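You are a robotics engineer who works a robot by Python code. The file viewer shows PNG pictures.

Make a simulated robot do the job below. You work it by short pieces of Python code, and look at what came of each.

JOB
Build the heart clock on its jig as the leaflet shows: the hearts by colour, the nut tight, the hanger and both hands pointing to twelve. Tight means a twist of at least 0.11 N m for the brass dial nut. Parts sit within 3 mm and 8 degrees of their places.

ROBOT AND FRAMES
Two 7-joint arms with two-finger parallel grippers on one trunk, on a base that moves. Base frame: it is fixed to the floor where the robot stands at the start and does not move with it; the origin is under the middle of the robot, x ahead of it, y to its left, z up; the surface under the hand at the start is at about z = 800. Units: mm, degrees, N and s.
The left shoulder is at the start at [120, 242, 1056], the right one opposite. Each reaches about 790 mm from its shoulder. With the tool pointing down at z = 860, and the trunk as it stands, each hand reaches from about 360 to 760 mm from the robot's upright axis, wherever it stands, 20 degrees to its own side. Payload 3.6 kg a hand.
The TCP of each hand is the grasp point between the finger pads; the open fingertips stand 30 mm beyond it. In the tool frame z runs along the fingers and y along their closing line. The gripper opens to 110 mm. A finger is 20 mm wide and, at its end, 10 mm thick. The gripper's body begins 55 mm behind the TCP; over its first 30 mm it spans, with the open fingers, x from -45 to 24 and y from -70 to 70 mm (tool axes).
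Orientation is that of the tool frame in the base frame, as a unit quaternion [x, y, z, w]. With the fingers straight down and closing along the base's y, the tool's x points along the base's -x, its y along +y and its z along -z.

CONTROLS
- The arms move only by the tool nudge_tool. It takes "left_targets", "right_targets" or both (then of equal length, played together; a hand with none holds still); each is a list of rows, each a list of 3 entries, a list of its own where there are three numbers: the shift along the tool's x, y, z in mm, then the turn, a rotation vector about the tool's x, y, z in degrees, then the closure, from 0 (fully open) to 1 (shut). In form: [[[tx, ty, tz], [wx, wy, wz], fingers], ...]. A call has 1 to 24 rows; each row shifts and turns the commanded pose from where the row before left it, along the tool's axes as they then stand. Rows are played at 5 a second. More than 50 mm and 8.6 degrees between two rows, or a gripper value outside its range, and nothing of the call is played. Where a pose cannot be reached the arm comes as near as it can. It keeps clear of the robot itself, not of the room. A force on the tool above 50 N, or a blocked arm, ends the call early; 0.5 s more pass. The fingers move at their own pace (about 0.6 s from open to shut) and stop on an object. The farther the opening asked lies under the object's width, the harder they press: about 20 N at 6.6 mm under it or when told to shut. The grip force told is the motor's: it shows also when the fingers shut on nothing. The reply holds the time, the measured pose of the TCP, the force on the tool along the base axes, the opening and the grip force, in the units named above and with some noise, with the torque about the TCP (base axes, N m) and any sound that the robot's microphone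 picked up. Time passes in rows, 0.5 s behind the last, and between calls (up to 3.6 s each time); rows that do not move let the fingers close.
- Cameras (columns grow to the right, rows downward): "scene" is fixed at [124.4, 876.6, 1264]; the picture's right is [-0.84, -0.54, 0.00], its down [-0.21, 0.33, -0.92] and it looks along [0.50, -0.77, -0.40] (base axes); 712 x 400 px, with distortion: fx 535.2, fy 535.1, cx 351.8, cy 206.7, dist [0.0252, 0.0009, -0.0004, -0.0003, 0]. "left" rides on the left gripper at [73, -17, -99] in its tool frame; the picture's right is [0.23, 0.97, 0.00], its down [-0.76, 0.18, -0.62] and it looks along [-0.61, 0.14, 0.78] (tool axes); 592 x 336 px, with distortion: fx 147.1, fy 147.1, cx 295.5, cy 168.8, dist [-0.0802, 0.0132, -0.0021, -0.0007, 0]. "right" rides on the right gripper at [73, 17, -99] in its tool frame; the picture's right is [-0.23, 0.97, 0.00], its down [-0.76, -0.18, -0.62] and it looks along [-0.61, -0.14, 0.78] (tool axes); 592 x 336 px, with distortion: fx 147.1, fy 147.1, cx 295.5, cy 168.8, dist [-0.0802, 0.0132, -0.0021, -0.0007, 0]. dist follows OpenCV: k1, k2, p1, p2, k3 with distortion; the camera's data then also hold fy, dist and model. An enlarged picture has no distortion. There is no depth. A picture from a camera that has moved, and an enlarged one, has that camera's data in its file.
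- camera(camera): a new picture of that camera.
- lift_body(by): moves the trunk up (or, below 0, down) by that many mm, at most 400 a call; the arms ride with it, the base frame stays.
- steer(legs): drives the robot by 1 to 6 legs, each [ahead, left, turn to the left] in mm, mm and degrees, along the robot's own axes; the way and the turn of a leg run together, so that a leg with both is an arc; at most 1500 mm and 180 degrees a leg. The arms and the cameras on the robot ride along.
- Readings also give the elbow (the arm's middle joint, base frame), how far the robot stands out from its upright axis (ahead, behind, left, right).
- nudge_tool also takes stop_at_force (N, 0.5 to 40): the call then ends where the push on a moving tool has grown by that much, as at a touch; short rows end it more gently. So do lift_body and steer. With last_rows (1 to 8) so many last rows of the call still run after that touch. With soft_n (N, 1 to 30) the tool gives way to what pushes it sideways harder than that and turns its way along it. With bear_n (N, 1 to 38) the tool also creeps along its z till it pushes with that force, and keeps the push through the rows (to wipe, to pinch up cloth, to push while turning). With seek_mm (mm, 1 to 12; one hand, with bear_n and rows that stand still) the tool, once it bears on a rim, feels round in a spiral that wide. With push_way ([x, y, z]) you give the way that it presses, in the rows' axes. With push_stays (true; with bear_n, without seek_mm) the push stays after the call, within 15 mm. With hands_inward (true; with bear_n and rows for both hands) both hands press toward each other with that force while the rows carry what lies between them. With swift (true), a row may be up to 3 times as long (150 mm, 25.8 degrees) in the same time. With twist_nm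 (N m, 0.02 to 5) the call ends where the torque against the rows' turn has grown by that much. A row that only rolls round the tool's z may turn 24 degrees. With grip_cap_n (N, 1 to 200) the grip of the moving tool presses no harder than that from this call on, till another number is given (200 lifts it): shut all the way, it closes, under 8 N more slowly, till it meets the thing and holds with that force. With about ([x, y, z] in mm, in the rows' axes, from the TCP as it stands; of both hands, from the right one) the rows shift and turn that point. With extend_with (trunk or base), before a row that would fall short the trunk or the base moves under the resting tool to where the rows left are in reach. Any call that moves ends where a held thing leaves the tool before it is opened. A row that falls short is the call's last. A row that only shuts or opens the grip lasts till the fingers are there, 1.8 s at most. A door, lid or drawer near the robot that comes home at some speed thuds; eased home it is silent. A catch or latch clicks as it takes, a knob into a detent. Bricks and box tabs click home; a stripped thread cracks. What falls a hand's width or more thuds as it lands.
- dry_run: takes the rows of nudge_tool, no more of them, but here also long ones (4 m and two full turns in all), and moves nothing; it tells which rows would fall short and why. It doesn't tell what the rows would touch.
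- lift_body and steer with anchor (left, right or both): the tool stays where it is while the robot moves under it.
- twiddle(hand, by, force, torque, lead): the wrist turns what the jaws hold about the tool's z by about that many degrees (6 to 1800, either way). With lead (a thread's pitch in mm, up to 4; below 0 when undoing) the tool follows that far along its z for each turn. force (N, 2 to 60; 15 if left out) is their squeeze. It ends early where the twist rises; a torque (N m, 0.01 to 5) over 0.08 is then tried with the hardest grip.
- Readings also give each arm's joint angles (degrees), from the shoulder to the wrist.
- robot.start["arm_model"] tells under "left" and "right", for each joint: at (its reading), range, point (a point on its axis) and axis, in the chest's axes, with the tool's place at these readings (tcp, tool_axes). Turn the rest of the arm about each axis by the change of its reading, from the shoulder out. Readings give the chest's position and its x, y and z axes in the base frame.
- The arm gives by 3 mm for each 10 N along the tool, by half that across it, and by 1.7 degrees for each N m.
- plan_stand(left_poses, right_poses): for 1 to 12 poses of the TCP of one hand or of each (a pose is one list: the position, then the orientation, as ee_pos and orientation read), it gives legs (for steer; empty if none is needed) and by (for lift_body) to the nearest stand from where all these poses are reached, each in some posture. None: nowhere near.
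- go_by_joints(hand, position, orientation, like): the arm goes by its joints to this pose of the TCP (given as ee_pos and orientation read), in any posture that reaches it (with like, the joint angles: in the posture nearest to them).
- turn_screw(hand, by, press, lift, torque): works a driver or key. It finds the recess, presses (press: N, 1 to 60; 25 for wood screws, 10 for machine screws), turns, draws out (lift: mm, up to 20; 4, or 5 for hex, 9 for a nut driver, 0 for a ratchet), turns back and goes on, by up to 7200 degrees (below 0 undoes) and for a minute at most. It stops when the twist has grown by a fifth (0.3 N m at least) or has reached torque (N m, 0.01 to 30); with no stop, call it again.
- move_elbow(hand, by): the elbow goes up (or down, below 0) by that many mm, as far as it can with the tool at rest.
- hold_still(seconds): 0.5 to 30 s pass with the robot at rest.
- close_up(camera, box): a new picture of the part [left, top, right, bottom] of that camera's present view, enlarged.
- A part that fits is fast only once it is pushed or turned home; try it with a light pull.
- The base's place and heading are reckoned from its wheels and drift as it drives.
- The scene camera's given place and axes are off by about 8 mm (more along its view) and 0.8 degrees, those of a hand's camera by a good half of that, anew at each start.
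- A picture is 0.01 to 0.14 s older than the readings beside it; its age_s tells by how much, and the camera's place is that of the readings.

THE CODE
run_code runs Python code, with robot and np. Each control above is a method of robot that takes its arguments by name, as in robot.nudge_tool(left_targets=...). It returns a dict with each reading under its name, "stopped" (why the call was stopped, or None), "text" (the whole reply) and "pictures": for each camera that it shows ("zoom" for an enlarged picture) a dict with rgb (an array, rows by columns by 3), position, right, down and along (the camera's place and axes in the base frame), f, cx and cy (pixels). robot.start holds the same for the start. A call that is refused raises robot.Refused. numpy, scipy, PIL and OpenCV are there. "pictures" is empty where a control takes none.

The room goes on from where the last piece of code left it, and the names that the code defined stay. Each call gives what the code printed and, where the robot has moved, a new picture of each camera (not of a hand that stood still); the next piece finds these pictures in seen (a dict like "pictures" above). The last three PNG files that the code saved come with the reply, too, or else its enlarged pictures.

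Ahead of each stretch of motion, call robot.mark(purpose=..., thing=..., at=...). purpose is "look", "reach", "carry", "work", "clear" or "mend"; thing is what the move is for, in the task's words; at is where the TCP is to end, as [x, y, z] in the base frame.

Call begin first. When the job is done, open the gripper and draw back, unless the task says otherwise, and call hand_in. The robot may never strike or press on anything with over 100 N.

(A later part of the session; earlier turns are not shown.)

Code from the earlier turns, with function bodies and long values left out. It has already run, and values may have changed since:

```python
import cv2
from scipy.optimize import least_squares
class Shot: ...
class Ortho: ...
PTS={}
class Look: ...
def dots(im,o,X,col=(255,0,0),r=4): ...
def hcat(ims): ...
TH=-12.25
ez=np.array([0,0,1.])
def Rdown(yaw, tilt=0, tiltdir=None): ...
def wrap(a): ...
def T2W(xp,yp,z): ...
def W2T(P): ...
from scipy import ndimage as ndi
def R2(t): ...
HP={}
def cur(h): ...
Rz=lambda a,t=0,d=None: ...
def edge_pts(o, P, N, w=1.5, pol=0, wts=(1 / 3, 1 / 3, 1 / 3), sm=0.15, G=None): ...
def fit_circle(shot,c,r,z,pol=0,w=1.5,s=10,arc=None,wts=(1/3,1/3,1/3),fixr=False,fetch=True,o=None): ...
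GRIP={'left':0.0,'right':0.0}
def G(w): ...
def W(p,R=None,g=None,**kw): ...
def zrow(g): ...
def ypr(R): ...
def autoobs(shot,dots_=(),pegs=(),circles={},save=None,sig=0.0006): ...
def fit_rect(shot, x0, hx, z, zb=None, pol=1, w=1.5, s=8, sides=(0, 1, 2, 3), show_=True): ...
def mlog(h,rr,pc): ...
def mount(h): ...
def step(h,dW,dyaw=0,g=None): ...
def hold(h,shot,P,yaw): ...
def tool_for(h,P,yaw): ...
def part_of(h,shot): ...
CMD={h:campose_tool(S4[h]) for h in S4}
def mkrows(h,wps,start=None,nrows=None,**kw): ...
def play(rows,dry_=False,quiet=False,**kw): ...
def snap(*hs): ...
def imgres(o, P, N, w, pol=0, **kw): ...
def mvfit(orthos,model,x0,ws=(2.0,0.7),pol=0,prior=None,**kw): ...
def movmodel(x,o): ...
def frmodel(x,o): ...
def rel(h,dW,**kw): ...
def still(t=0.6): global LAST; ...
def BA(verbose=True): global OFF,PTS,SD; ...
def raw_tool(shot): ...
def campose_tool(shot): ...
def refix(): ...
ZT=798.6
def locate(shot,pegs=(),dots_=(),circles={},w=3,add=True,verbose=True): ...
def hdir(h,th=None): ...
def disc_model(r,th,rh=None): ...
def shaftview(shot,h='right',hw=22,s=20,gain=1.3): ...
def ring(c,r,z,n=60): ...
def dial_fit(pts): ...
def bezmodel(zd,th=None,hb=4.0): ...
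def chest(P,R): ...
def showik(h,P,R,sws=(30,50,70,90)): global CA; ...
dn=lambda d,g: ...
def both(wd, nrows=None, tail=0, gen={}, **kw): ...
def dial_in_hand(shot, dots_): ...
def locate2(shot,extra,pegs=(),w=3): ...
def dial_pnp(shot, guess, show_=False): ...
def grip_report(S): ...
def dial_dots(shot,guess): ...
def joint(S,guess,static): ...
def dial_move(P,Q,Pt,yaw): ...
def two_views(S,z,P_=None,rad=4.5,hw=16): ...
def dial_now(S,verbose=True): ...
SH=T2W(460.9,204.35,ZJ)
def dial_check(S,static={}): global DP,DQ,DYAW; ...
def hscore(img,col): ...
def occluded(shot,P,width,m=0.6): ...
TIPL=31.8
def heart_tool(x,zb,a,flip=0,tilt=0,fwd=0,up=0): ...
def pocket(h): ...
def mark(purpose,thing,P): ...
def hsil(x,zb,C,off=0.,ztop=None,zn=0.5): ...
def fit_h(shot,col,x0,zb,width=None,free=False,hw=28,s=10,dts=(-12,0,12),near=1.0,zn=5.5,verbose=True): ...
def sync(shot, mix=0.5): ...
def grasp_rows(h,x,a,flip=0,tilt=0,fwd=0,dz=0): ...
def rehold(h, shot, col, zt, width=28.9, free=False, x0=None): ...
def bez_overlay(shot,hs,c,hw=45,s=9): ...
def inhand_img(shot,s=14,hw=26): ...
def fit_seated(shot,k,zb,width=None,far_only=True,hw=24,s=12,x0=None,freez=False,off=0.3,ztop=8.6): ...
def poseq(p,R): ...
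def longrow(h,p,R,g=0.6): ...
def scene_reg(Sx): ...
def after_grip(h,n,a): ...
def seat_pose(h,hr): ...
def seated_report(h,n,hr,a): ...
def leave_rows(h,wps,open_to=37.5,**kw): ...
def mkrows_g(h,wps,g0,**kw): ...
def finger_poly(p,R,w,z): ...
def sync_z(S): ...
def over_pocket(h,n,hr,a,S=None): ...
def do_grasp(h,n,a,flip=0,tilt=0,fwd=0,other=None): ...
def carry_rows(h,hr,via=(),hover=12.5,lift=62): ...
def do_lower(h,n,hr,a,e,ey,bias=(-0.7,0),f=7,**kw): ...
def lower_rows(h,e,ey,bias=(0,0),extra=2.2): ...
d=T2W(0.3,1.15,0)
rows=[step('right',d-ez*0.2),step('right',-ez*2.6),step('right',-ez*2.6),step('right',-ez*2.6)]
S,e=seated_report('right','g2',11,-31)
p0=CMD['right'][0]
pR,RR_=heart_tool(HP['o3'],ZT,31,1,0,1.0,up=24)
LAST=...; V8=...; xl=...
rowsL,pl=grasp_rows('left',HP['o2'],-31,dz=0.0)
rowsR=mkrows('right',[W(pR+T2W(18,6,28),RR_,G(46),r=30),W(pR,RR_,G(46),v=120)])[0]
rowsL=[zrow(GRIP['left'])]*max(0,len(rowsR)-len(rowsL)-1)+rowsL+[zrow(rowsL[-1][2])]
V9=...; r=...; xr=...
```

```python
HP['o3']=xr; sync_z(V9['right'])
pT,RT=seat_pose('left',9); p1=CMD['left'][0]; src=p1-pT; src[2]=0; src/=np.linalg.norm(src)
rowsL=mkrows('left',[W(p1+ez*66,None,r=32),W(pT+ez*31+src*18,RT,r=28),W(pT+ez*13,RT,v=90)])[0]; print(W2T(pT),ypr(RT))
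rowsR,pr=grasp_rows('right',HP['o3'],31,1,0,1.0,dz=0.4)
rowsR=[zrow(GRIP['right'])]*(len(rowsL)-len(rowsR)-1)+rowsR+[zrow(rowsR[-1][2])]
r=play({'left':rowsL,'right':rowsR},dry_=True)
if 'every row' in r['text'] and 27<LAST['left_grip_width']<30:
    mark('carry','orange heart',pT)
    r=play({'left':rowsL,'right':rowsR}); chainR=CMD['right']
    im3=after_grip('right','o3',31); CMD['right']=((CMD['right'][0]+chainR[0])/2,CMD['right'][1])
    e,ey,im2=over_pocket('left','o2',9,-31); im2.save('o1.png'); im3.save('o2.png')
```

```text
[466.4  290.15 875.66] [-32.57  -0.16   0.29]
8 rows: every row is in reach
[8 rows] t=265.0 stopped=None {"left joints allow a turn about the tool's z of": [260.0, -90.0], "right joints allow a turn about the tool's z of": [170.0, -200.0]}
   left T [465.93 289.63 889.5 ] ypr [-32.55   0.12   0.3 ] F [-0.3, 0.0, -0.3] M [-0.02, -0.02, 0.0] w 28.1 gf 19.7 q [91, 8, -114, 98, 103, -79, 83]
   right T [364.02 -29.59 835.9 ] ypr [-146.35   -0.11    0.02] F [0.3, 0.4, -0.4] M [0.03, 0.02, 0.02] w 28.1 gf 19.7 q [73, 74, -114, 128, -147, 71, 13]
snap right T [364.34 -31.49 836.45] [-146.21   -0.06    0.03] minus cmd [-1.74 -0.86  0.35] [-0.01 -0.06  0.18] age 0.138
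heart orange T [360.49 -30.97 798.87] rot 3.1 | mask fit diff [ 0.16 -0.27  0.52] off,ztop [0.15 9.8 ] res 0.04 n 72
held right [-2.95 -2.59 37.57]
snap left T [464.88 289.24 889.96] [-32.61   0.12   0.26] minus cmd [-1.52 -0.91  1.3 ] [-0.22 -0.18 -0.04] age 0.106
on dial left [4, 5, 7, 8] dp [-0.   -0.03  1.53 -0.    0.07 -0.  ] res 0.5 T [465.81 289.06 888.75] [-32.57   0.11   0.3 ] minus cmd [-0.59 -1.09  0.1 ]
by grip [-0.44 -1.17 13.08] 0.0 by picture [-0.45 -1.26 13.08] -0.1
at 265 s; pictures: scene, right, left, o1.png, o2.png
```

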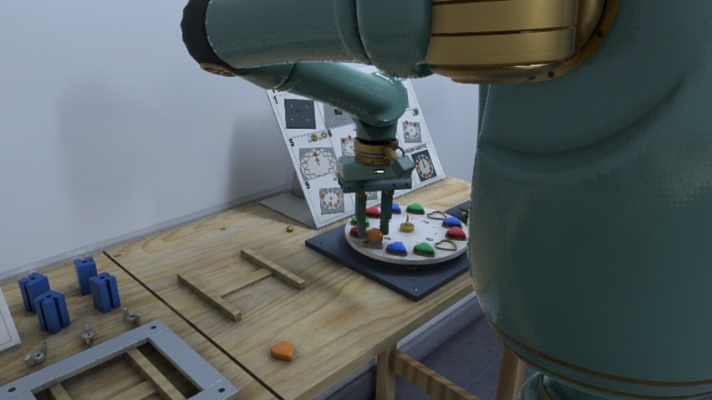

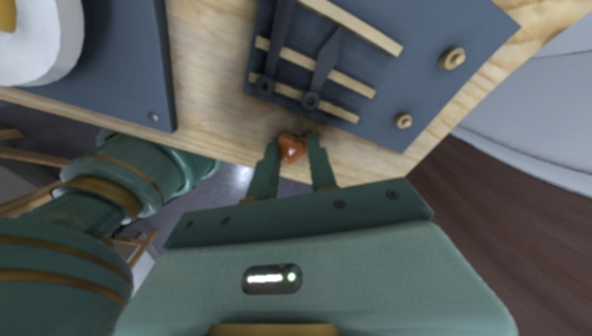

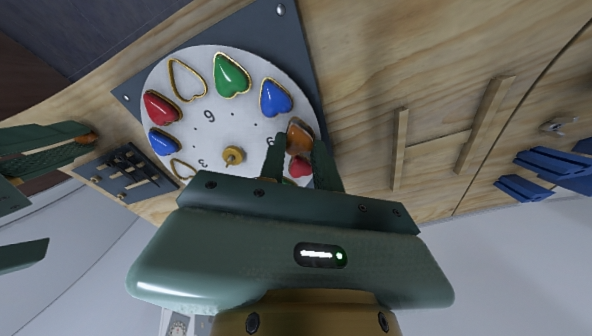

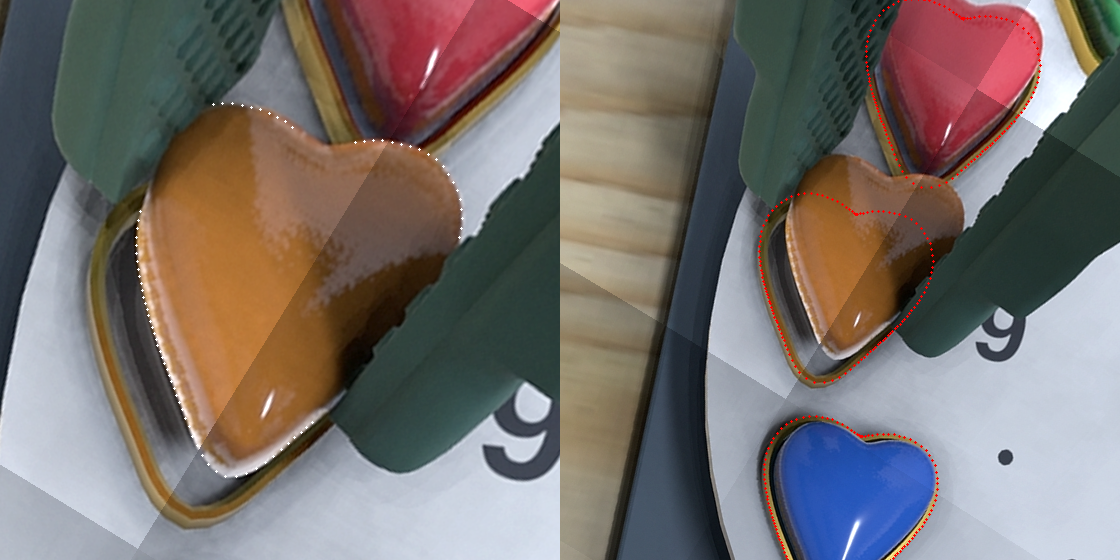

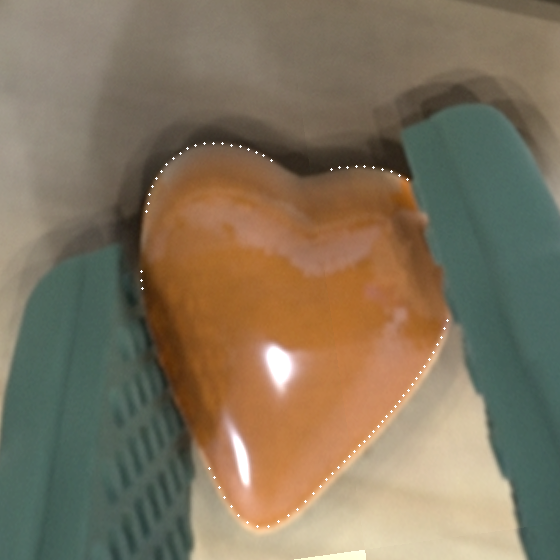

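```python
S,e=do_lower('left','o2',9,-31,e,ey,bias=(-0.7,-0.1),f=6,soft_n=2)
```

```text
[5 rows] t=266.7 stopped=stopped in row 5 (left hand): the force on the tool changed by as much as was asked; the commanded pose now lies on the row's line, as far along as the tool got {"left joints allow a turn about the tool's z of": [250.0, -90.0], 'stopped in row 5 (left hand)': "the force on the tool changed by as much as was asked; the commanded pose now lies on the row's line, as far along as the tool got"}
   left T [466.02 290.17 875.6 ] ypr [-32.55   0.06   0.15] F [0.8, 0.0, 1.4] M [-0.01, 0.01, 0.0] w 28.3 gf 20.1 q [89, 8, -114, 97, 101, -78, 82]
snap left T [466.37 290.28 876.44] [-32.58   0.2    0.22] minus cmd [0.34 0.11 0.84] [-0.04 -0.15 -0.03] age 0.13
on dial left [4, 5, 7, 8] dp [-0.2  -0.72  0.72  0.04  0.04  0.01] res 0.5 T [466.17 290.23 875.38] [-32.56   0.15   0.25] minus cmd [ 0.14  0.07 -0.22]
by grip [-0.08 -0.05 -0.29] 0.0
at 267 s; pictures: scene, left, o1.png
```

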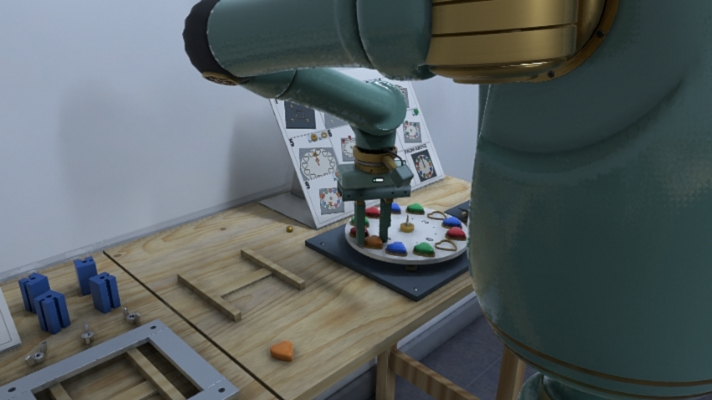

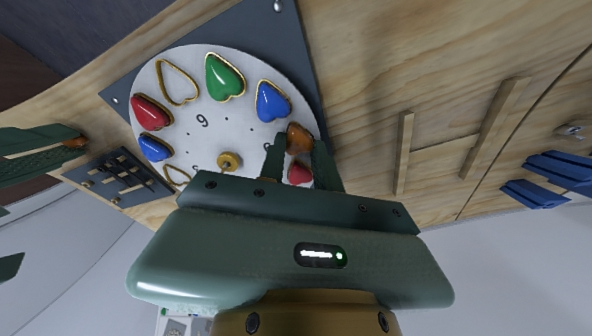

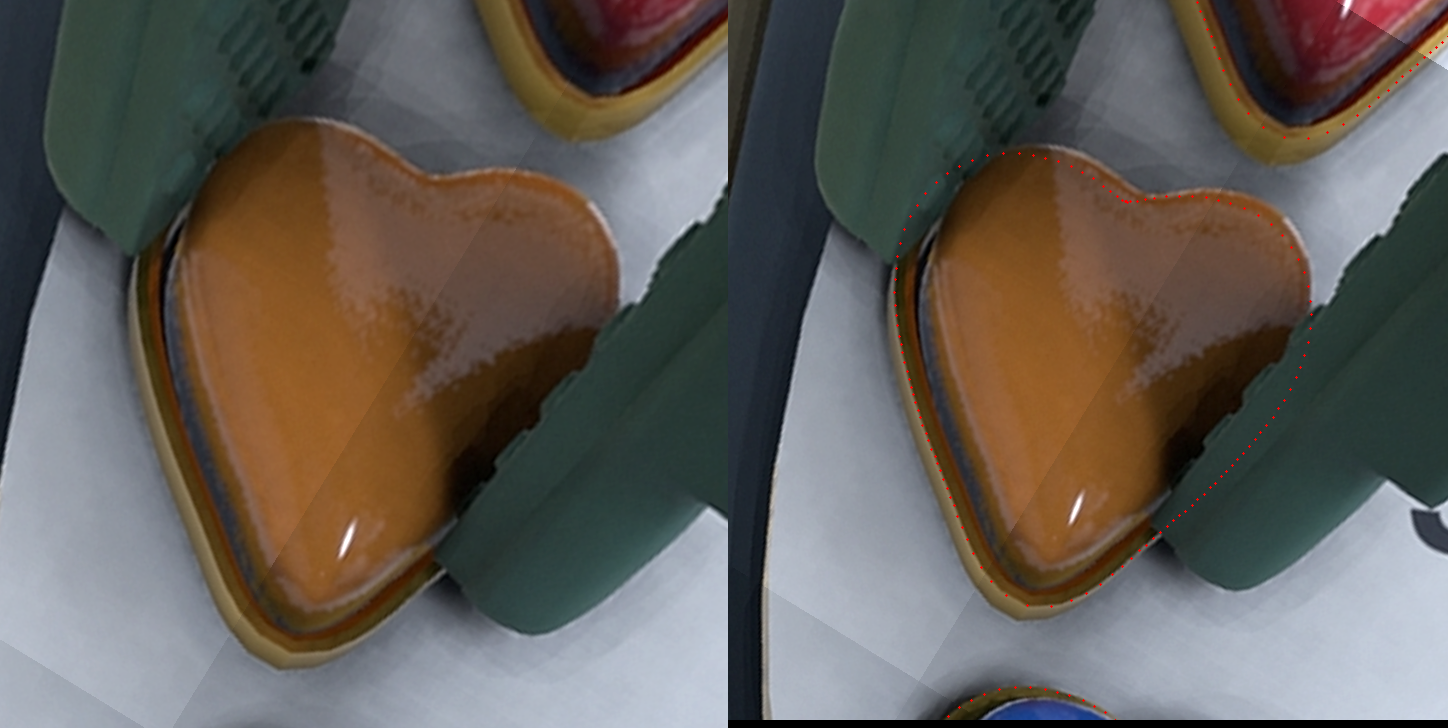

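```python
p0=CMD['left'][0]
pO,RO=heart_tool(HP['o1'],ZT,-90,up=24); print(W2T(pO),ypr(RO))
rowsL=leave_rows('left',[W(p0+ez*32,None,G(37.5),r=16),W(pO+T2W(11,-34,36),RO,G(48),r=45),W(pO,RO,G(48),v=120)],wmax=42)
rr,pT=carry_rows('right',3,hover=13)
rowsR=[zrow(GRIP['right'])]*(len(rowsL)-len(rr))+rr
print(len(rowsL),len(rr))
r=play({'left':rowsL,'right':rowsR},dry_=True)
if 'every row' in r['text'] and 27<LAST['right_grip_width']<30:
    mark('carry','orange heart',pT)
    r=play({'left':rowsL,'right':rowsR})
    e,ey,im2=over_pocket('right','o3',3,31); im2.save('o1.png')
    VA=snap('left'); xl,im=fit_h(VA['left'],'orange',HP['o1'],ZT,width=48); im.save('o2.png')
```

```text
[381.23 545.59 859.7 ] [-98.  -0.   0.]
seat [461.94 117.71 875.87] [-150.79   -0.06    0.03]
15 10
15 rows: every row is in reach
[15 rows] t=270.4 stopped=None {"left joints allow a turn about the tool's z of": [180.0, -170.0], "right joints allow a turn about the tool's z of": [170.0, -220.0]}
   left T [379.82 547.75 860.7 ] ypr [-97.82   0.39   0.15] F [0.0, -0.9, 0.1] M [0.01, 0.0, 0.01] w 47.1 gf 0.1 q [86, 59, -123, 130, 78, -74, 3]
   right T [462.25 117.76 887.3 ] ypr [-150.64   -0.36   -0.06] F [0.6, 0.2, 0.4] M [0.03, 0.02, -0.02] w 28.1 gf 19.7 q [80, 44, -103, 117, -138, 88, 23]
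snap right T [461.71 117.86 887.96] [-150.65   -0.29   -0.05] minus cmd [-0.24  0.16 -0.91] [ 0.14 -0.2   0.14] age 0.124
on dial right [1, 2, 4, 5, 7, 8, 10, 11] dp [-0.07 -0.47  0.66  0.    0.09 -0.  ] res 0.6 T [461.71 117.73 887.15] [-150.59   -0.27    0.02] minus cmd [-0.23  0.03 -1.72]
by grip [-0.11  0.09 11.27] 0.2 by picture [-0.27  0.16 11.27] -0.1
snap left T [379.14 548.01 860.2 ] [-97.84   0.35   0.09] minus cmd [-2.09  2.42  0.5 ] [-0.36  0.04  0.16] age 0.125
heart orange T [385.17 545.22 798.6 ] rot -7.0 | mask fit diff [-0.03  0.03 -0.84] off,ztop [0.18 9.8 ] res 0.05 n 108
at 270 s; pictures: scene, right, left, o1.png, o2.png
```

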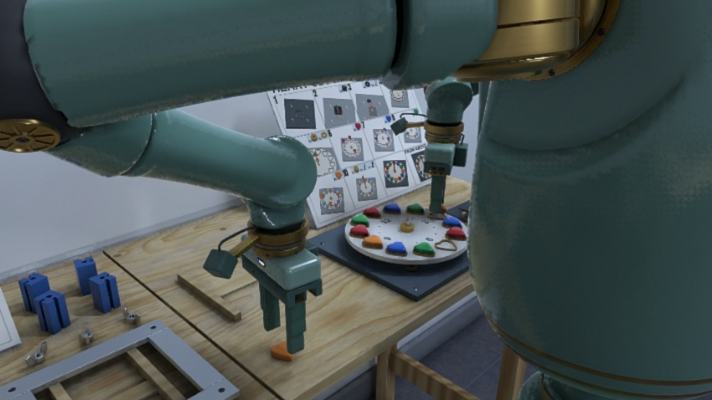

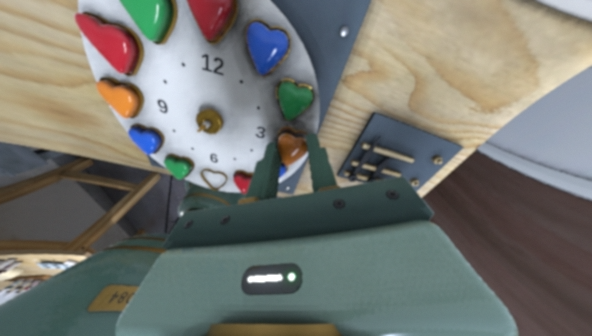

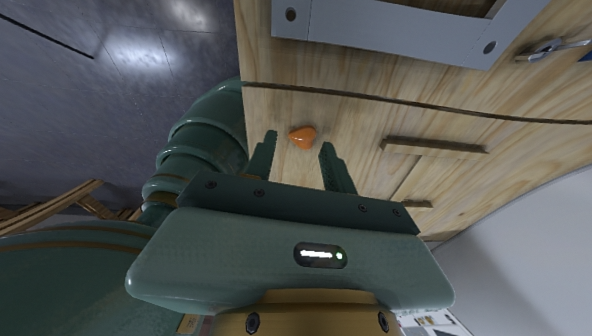

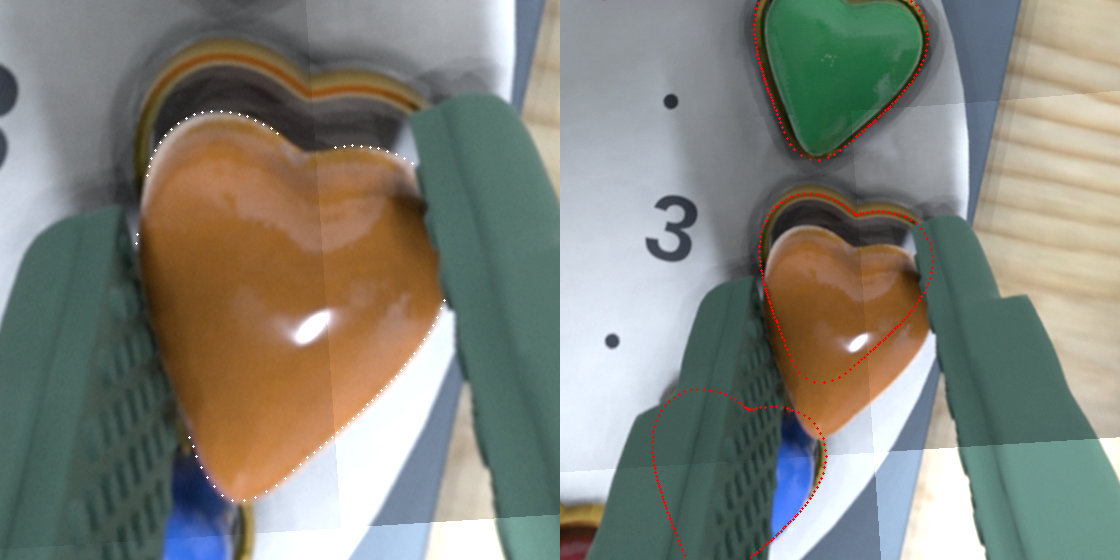

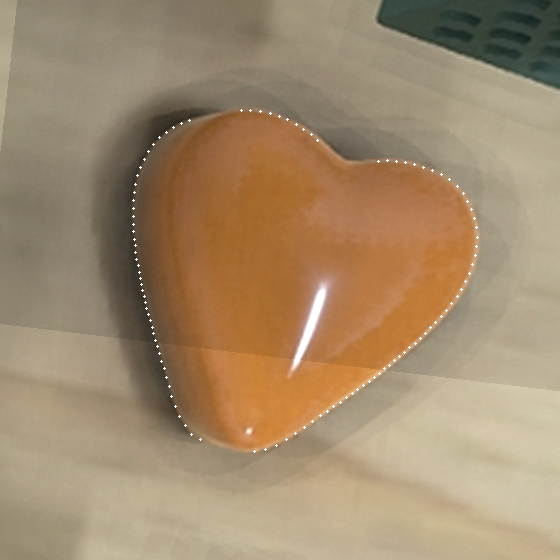

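```python
HP['o1']=xl
S,e=do_lower('right','o3',3,31,e,ey,bias=(-1.0,-0.2),f=6,soft_n=2)
```

```text
[5 rows] t=272.2 stopped=stopped in row 5 (right hand): the force on the tool changed by as much as was asked; the commanded pose now lies on the row's line, as far along as the tool got {"right joints allow a turn about the tool's z of": [170.0, -220.0], 'stopped in row 5 (right hand)': "the force on the tool changed by as much as was asked; the commanded pose now lies on the row's line, as far along as the tool got"}
   right T [460.68 117.42 876.1 ] ypr [-151.22   -0.21    0.15] F [0.8, -0.4, 1.7] M [-0.04, 0.0, -0.02] w 28.1 gf 19.4 q [78, 44, -103, 116, -139, 87, 23]
snap right T [461.75 117.96 876.04] [-151.11   -0.22    0.01] minus cmd [ 1.07  0.54 -0.06] [0.14 0.03 0.12] age 0.138
on dial right [1, 2, 4, 5, 7, 8, 10, 11] dp [ 0.4  -0.66  0.71  0.    0.06  0.04] res 0.7 T [461.97 117.46 875.07] [-151.1    -0.2     0.07] minus cmd [ 1.29  0.05 -1.03]
by grip [ 0.13 -0.2  -0.81] -0.3
at 272 s; pictures: scene, right, o1.png
```

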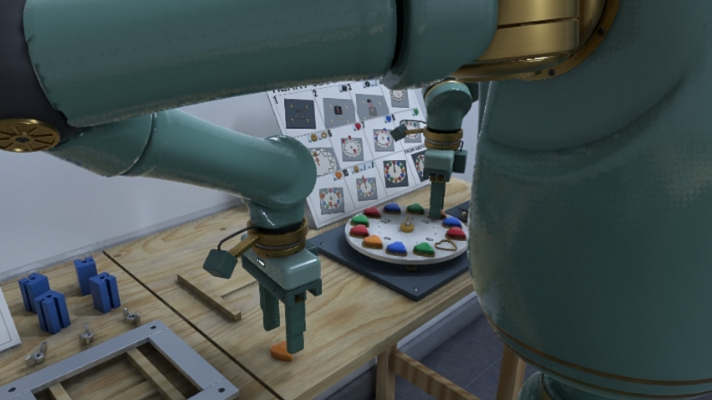

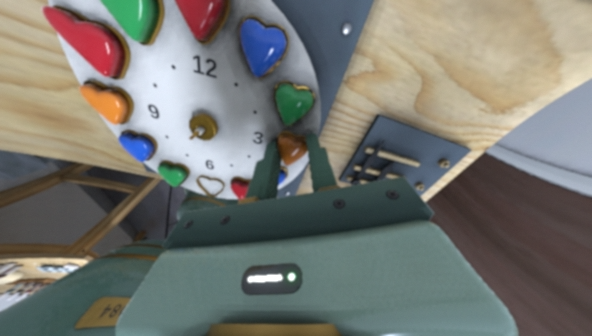

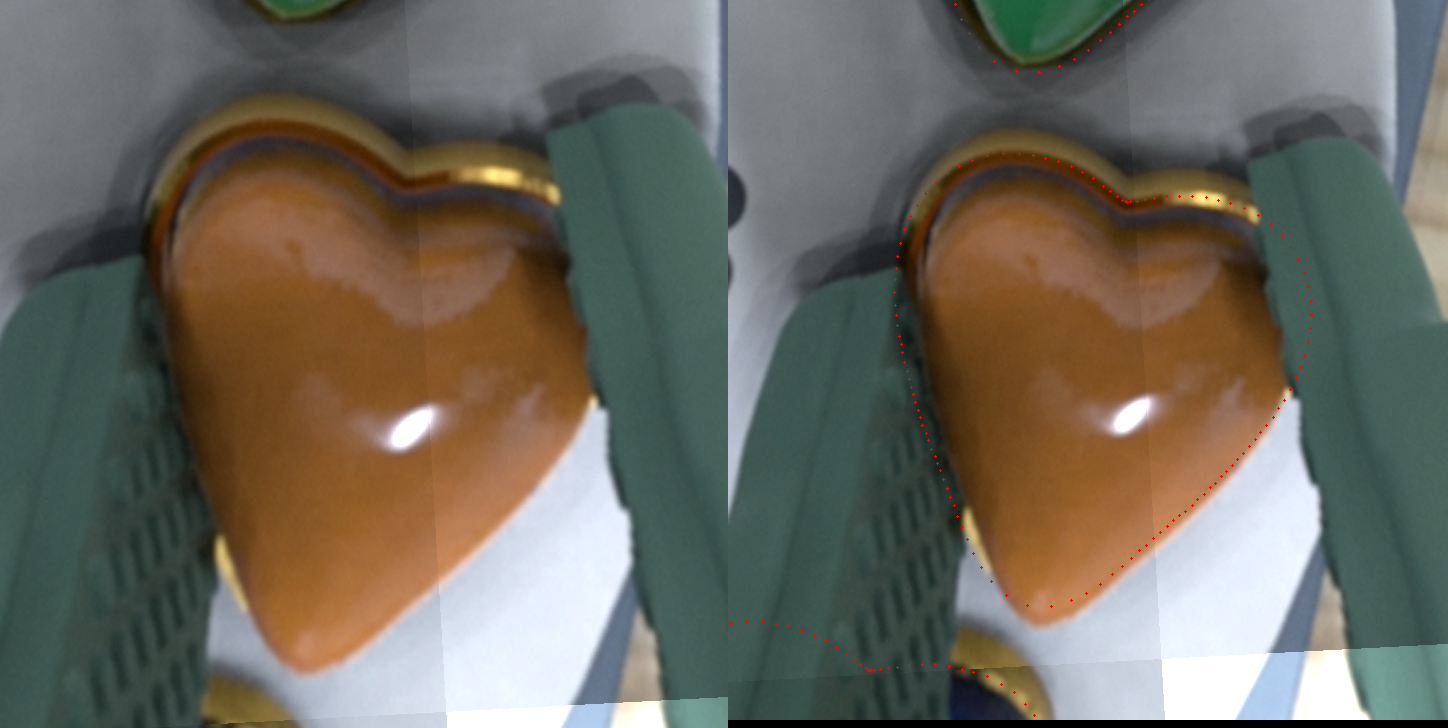

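```python
Sr=S['right']; Sx=Shot('scene'); scene_reg(Sx)
# shaft in the dial-registered frame
ims=[];Ls=[]
for sh in (Sr,Sx):
    L=Look(sh,SH+ez*48,16,800); im=L.pil(1.3,0.9); dots(im,L,[SH+ez*zz for zz in (39,46,53,59)],r=10); ims.append(im); Ls.append(L)
hcat(ims).save('o1.png')
ims=[]
for nm in ('hh','mh'):
    for sh in (V8['right'],V9['right']):
        X,r_,e_,im=fit_circle(sh,PTS[nm],7,819.5,s=25,w=1.5,fetch=False); print(nm,W2T(X),round(r_,2),round(e_,2)); ims.append(im)
hcat(ims).save('o2.png')
```

```text
scene on dial [1, 2, 4, 5, 7, 10, 11] [-0.24  0.33 -0.27 -0.01  0.01  0.  ] 0.21973289586849076
hh [413.88 -26.79 819.5 ] 6.84 0.07
hh [414.54 -26.45 819.5 ] 6.54 0.02
mh [411.91   7.49 819.5 ] 6.83 0.07
mh [412.94   7.84 819.5 ] 6.84 0.08
at 272 s; pictures: o1.png
```

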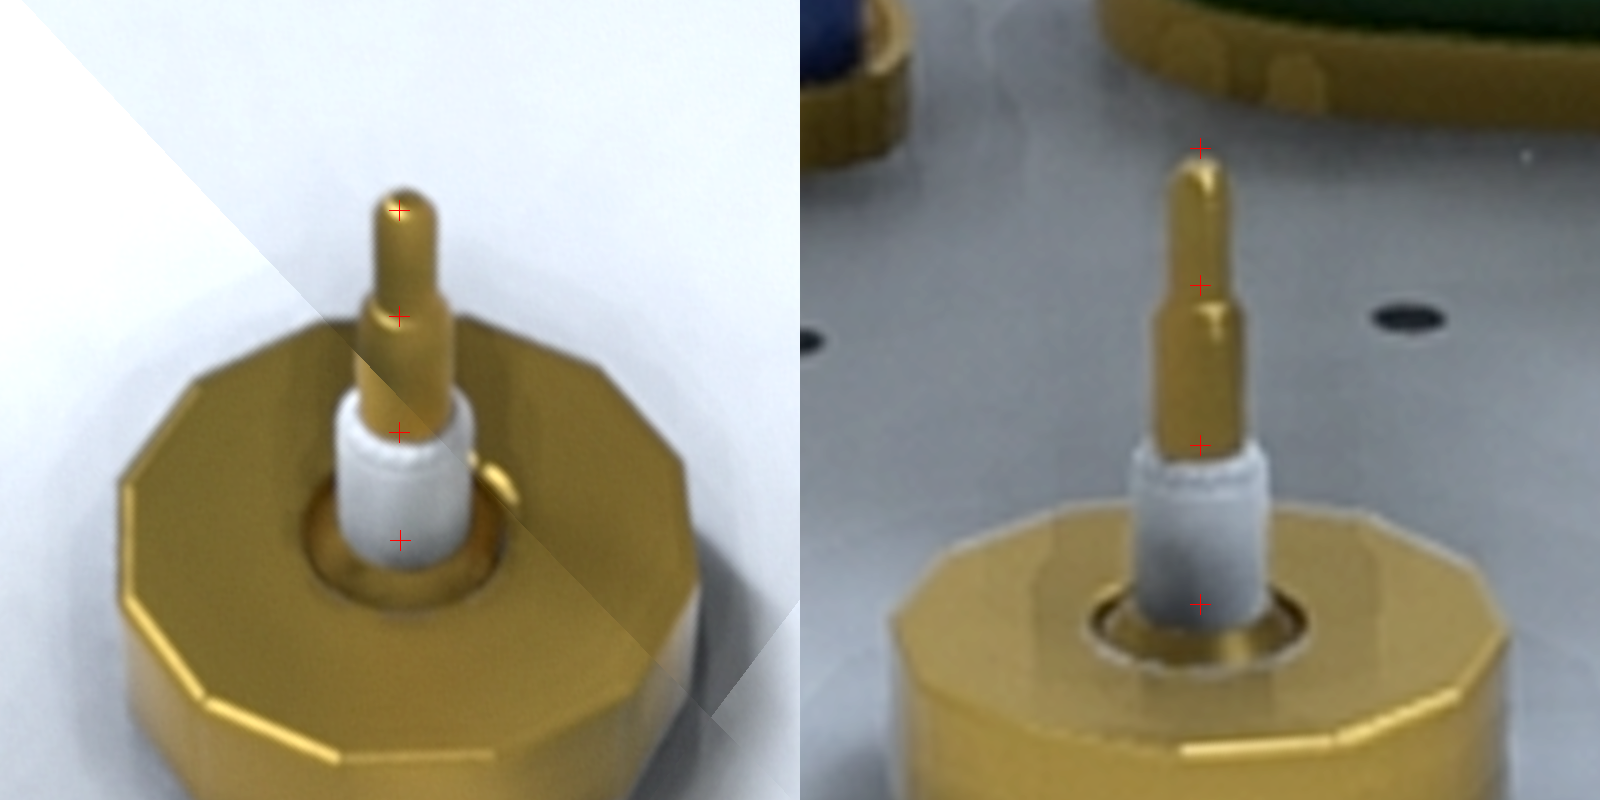

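```python
SH2=T2W(460.7,204.7,0)
HUB={'hh':T2W(414.2,-26.7,819.5),'mh':T2W(412.3,7.5,819.5)}
p0=CMD['right'][0]
pH=HUB['hh']+ez*(8+TIPL); RH=Rz(-180.6)
rowsR=leave_rows('right',[W(p0+ez*32,None,G(37.5),r=16),W(pH+T2W(9,28,38),RH,G(26),r=40),W(pH,RH,G(24),v=110)])
Sl=snap('left')['left']; HP['o1'],_=fit_h(Sl,'orange',HP['o1'],ZT,width=48); sync_z(Sl)
rowsL,pl=grasp_rows('left',HP['o1'],-90,dz=0.0)
rowsL=[zrow(GRIP['left'])]*(len(rowsR)-len(rowsL)-1)+rowsL+[zrow(rowsL[-1][2])]
r=play({'left':rowsL,'right':rowsR},dry_=True)
if 'every row' in r['text']:
    mark('reach','orange heart',pl)
    r=play({'left':rowsL,'right':rowsR}); chainL=CMD['left']
    im=after_grip('left','o1',-90); CMD['left']=((CMD['left'][0]+chainL[0])/2,CMD['left'][1]); im.save('o1.png')
    VB=snap('right')
    o=Ortho(VB['right'],819.5,T2W(428,-20,0)[:2],[36,40],14); o.pil(10,1.5,0.8).save('o2.png')
```

```text
snap left T [379.04 547.96 860.41] [-97.83   0.36   0.08] minus cmd [-2.19  2.37  0.71] [-0.37  0.05  0.17] age 0.106
heart orange T [385.01 544.82 798.6 ] rot -7.1 | mask fit diff [-0.    0.   -0.68] off,ztop [0.18 9.8 ] res 0.07 n 108
11 rows: every row is in reach
[11 rows] t=275.2 stopped=None {"left joints allow a turn about the tool's z of": [180.0, -170.0], "right joints allow a turn about the tool's z of": [140.0, -220.0]}
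   left T [383.95 543.33 834.4 ] ypr [-97.06  -0.05   0.32] F [0.4, 0.6, 2.1] M [-0.01, 0.04, 0.02] w 31.1 gf 20.3 q [83, 56, -123, 126, 74, -72, 4]
   right T [413.13 -28.15 860.9 ] ypr [179.14  -0.     0.  ] F [0.5, 0.3, -0.4] M [0.01, -0.03, 0.02] w 24.0 gf 0.1 q [70, 71, -100, 123, -140, 78, 37]
snap left T [382.85 544.57 835.79] [-97.09   0.01   0.21] minus cmd [ 0.61 -0.6   0.09] [-0.08 -0.2   0.03] age 0.119
heart orange T [385.08 543.09 799.29] rot -6.5 | mask fit diff [ 0.09  0.05 -1.23] off,ztop [0.  9.8] res 0.05 n 87
held left [-1.19  2.26 36.5 ]
snap right T [413.67 -29.07 860.58] [179.12  -0.04  -0.06] minus cmd [-0.53 -2.37  1.28] [ 0.05 -0.06 -0.28] age 0.118
at 275 s; pictures: scene, right, left, o1.png, o2.png
```

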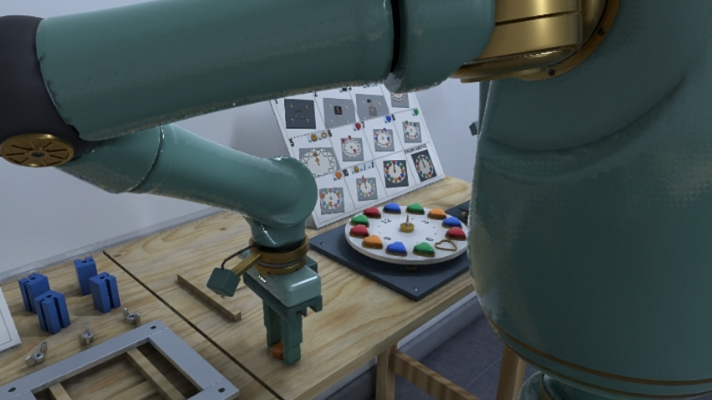

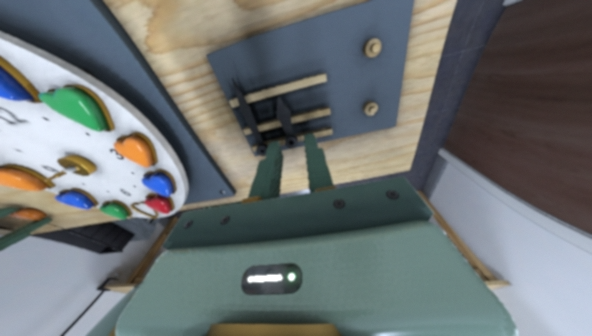

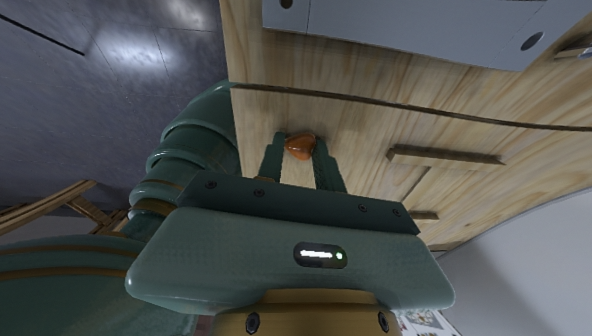

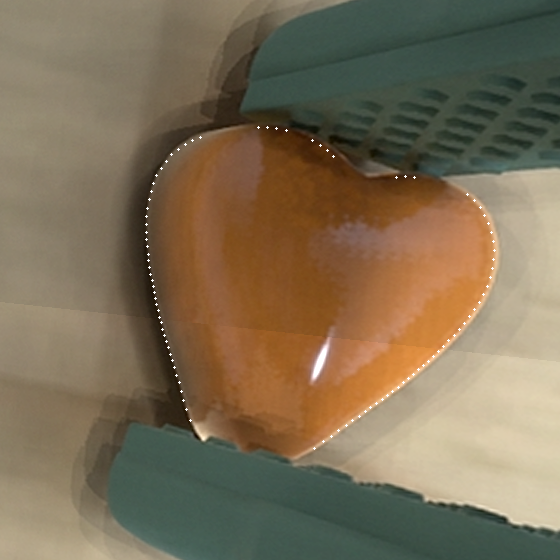

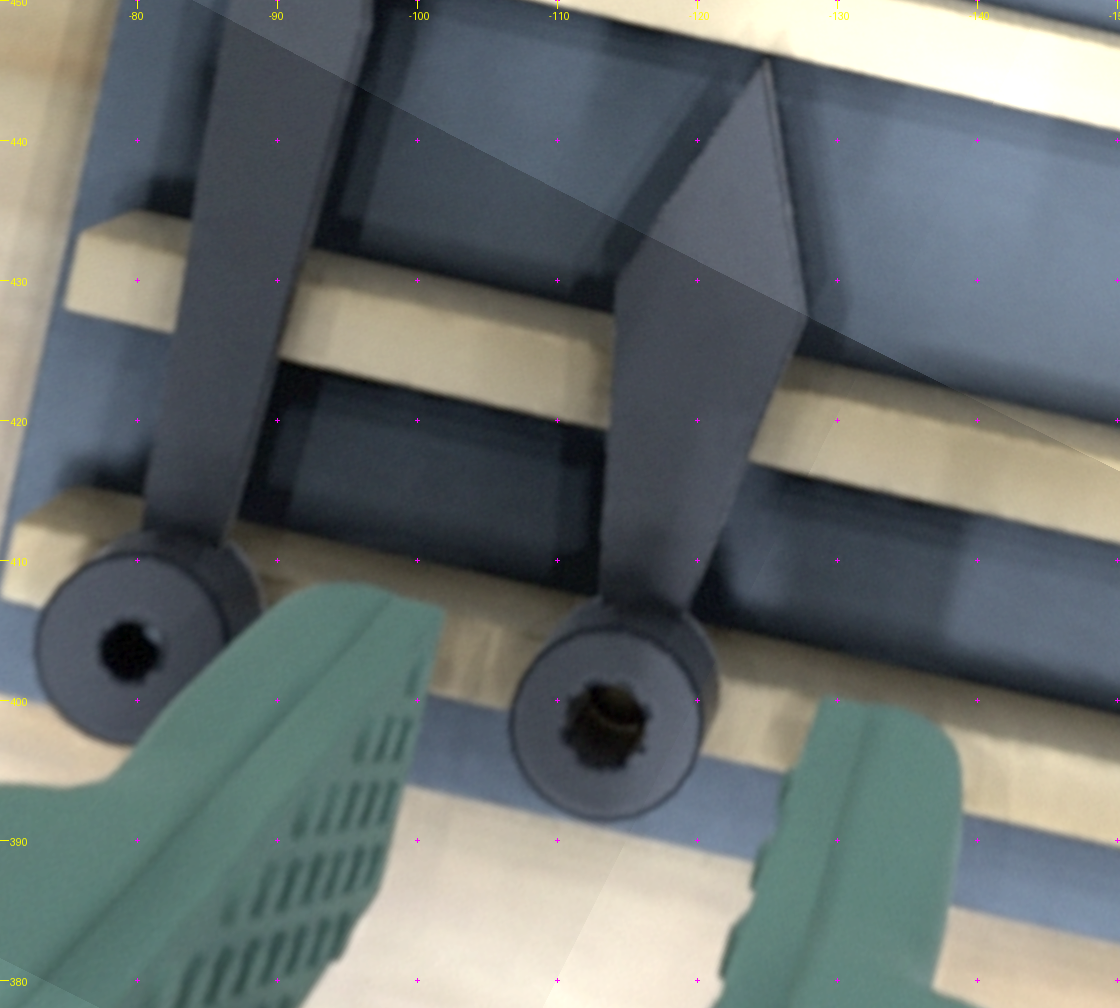

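```python
def fit_ring(shot,c,z,r=6.8,w=1.2,s=25,arc=None,width=None):
    c=np.array(c[:2],float); o=Ortho(shot,z,c,r+4,s); g=cv2.GaussianBlur(o.img.astype(float).mean(2),(0,0),2.0)
    a=np.radians(np.arange(0,360,3.)); N=np.c_[np.cos(a),np.sin(a)]
    for ww in (w,0.5,0.35):
        P=np.c_[c+r*N,np.full(len(a),z)]; t=np.arange(-ww-0.4,ww+0.4+1e-6,0.04); uv=o.uv(P[:,None,:]+t[None,:,None]*np.c_[N,np.zeros(len(N))][:,None,:])
        v=ndi.map_coordinates(g,[uv[...,1],uv[...,0]],order=3,mode='nearest'); d=np.minimum(v[:,:-20],v[:,20:])-v[:,10:-10]
        k=d.argmax(1); st=np.clip(d.max(1),0,None); Wt=np.clip(st/(np.percentile(st,60)+1e-9),0,1); tt=t[10:-10][k]
        if width is not None: Wt=Wt*~occluded(shot,P,width,m=0.2)
        f=least_squares(lambda x:np.r_[(N@x[:2]+x[2]-tt)*Wt],np.zeros(3),loss='cauchy',f_scale=0.1); c=c+f.x[:2]; r=r+f.x[2]
    im=o.pil(None,2.0,0.8); dots(im,o,np.c_[c+r*N,np.full(len(a),z)][::2],(255,0,0),1); dots(im,o,np.r_[c,z])
    print('ring',W2T(np.r_[c,z]),'r',round(r,2),'res',np.median(np.abs(f.fun[Wt>0.3])).round(3),int((Wt>0.3).sum()))
    return np.r_[c,z],r,im
BL={'hh':np.array([(9,3.2),(30,6.9),(47,0.3)]),'mh':np.array([(9,2.9),(47,4.7),(73,0.2)])}
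def fit_blade(shot,c,zb,nm,y0):
    pr=BL[nm]; xs=np.linspace(10,pr[1,0]-2,25); o=Ortho(shot,zb,c[:2]+hdir(0,y0)[:2]*pr[2,0]/2,pr[2,0]/2+10,12); y=y0; hw=np.interp(xs,pr[:,0],pr[:,1])
    for ww in (1.5,0.7):
        Rm=R2(y); tl=[]
        for sg in (1,-1):
            P=np.c_[np.c_[xs,sg*hw]@Rm.T+c[:2],np.full(len(xs),zb)]; t,st=edge_pts(o,P,np.tile(Rm[:,1]*sg,(len(xs),1)),ww); tl.append((t,st))
        mid=(tl[0][0]-tl[1][0])/2; wt=np.minimum(tl[0][1],tl[1][1]); wt=np.clip(wt/(np.median(wt)+1e-9),0,1)
        f=least_squares(lambda a:(mid-np.radians(a[0])*xs)*wt,[0.],loss='cauchy',f_scale=0.15); y+=f.x[0]
    im=o.pil(None,1.6,0.8); full=np.r_[pr,pr[::-1]*[1,-1]]; Q=np.concatenate([np.linspace(full[i],full[i+1],14) for i in range(5)]); dots(im,o,np.c_[Q@R2(y).T+c[:2],np.full(len(Q),zb)],(255,0,0),1)
    print('blade',nm,'points',round(wrap(y-TH),2),'deg from the jig twelve'); return y,im
Xh,rh,im=fit_ring(VB['right'],HUB['hh'],819.5,width=24); yh,im2=fit_blade(VB['right'],Xh,814.8,'hh',TH-0.6)
hcat([im,im2]).save('o2.png')
sync_z(VB['right'])
def hub_rows(h,X,y):
    R=Rdown(y+180); p=np.r_[X[:2],813.5+1.0+TIPL]
    return mkrows(h,[W(p+ez*8,R,G(23),r=5),W(p,R,G(22),v=40)])[0]+[zrow(G(22)),zrow(G(6))],p
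rowsR,pr=hub_rows('right',Xh,yh)
rowsL,pT=carry_rows('left',6,hover=13,lift=66)
rowsR=[zrow(GRIP['right'])]*(len(rowsL)-len(rowsR)-1)+rowsR+[zrow(rowsR[-1][2])]
r=play({'left':rowsL,'right':rowsR},dry_=True)
```

```text
ring [413.44 -26.6  819.5 ] r 6.76 res 0.048 111
blade hh points -0.02 deg from the jig twelve
seat [372.08 208.03 874.79] [-92.08   0.01   0.21]
13 rows: every row is in reach
at 275 s; pictures: scene, o2.png
```

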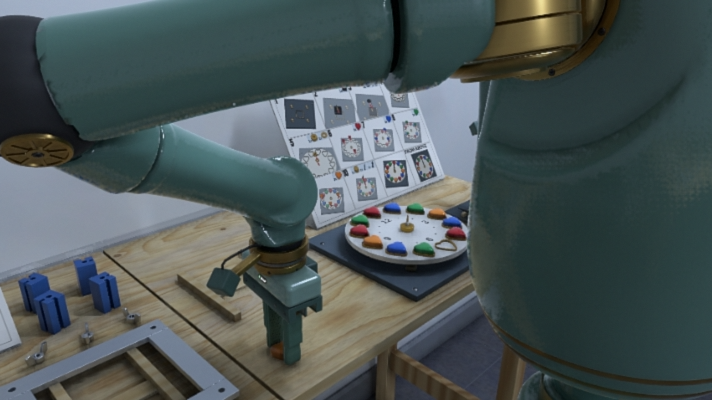

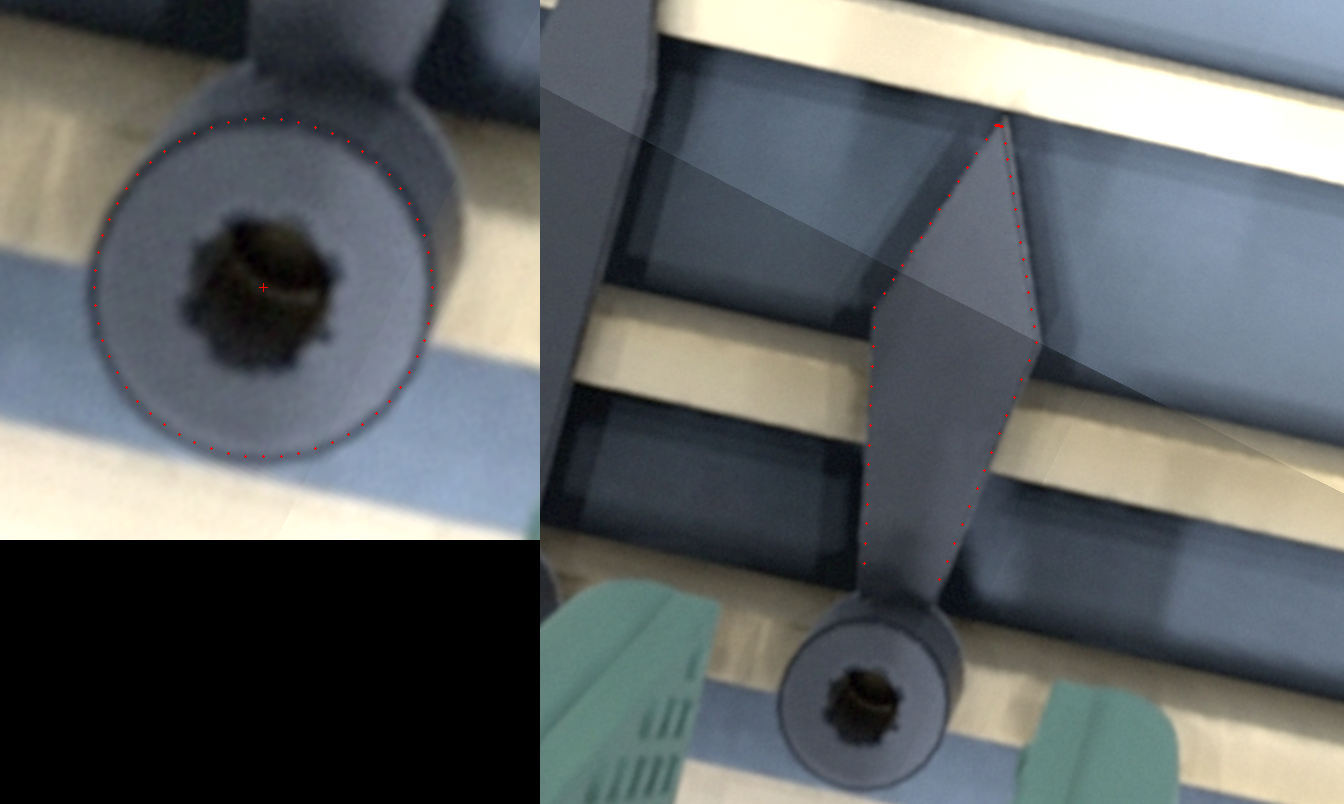

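```python
mark('carry','orange heart',pT)
r=play({'left':rowsL,'right':rowsR}); chainR=CMD['right']
def after_hub(h,nm,X0,y0):
    S=snap(h)[h]; p,R=campose_tool(S); zr=cur(h)[0][2]; dz=(p[2]-zr)/2
    X,r_,im=fit_ring(S,X0,819.5+dz,width=14); y,im2=fit_blade(S,X,814.8+dz,nm,y0)
    hold(h,S,X,y); CMD[h]=(p-ez*dz,R); return hcat([im,im2]),S
im3,VC=after_hub('right','hh',Xh,yh); CMD['right']=((CMD['right'][0]+chainR[0])/2,CMD['right'][1]); im3.save('o2.png')
e,ey,im2=over_pocket('left','o1',6,-90); im2.save('o1.png')
```

```text
[13 rows] t=278.3 stopped=None {"left joints allow a turn about the tool's z of": [220.0, -130.0], "right joints allow a turn about the tool's z of": [140.0, -230.0]}
   left T [373.01 207.08 886.6 ] ypr [-92.15  -0.18   0.14] F [0.4, -0.2, 0.0] M [0.0, 0.0, 0.0] w 31.1 gf 20.0 q [85, -7, -112, 99, 100, -85, 42]
   right T [412.18 -26.11 846.1 ] ypr [-179.83    0.13   -0.1 ] F [-1.6, 1.0, 0.8] M [0.0, 0.03, 0.03] w 12.8 gf 15.2 q [68, 69, -101, 121, -141, 76, 38]
snap right T [413.32 -23.27 847.05] [-179.88    0.09   -0.06] minus cmd [-0.13  3.33  0.75] [0.08 0.08 0.14] age 0.12
ring [413.15 -27.63 819.97] r 6.78 res 0.181 35
blade hh points 1.25 deg from the jig twelve
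held right [-0.13  4.39 27.07]
snap left T [373.92 208.06 887.65] [-92.21  -0.21   0.06] minus cmd [ 1.84  0.03 -0.14] [ 0.25  0.1  -0.13] age 0.121
on dial left [1, 2, 7, 8, 10, 11] dp [-0.84 -0.4   0.94  0.02 -0.04 -0.  ] res 0.5 T [373.06 207.66 886.64] [-92.24  -0.22   0.02] minus cmd [ 0.98 -0.37 -1.15]
by grip [ 0.86 -0.23 11.84] -0.2 by picture [ 1.27 -0.26 11.84] -0.9
at 278 s; pictures: scene, right, left, o2.png, o1.png
```

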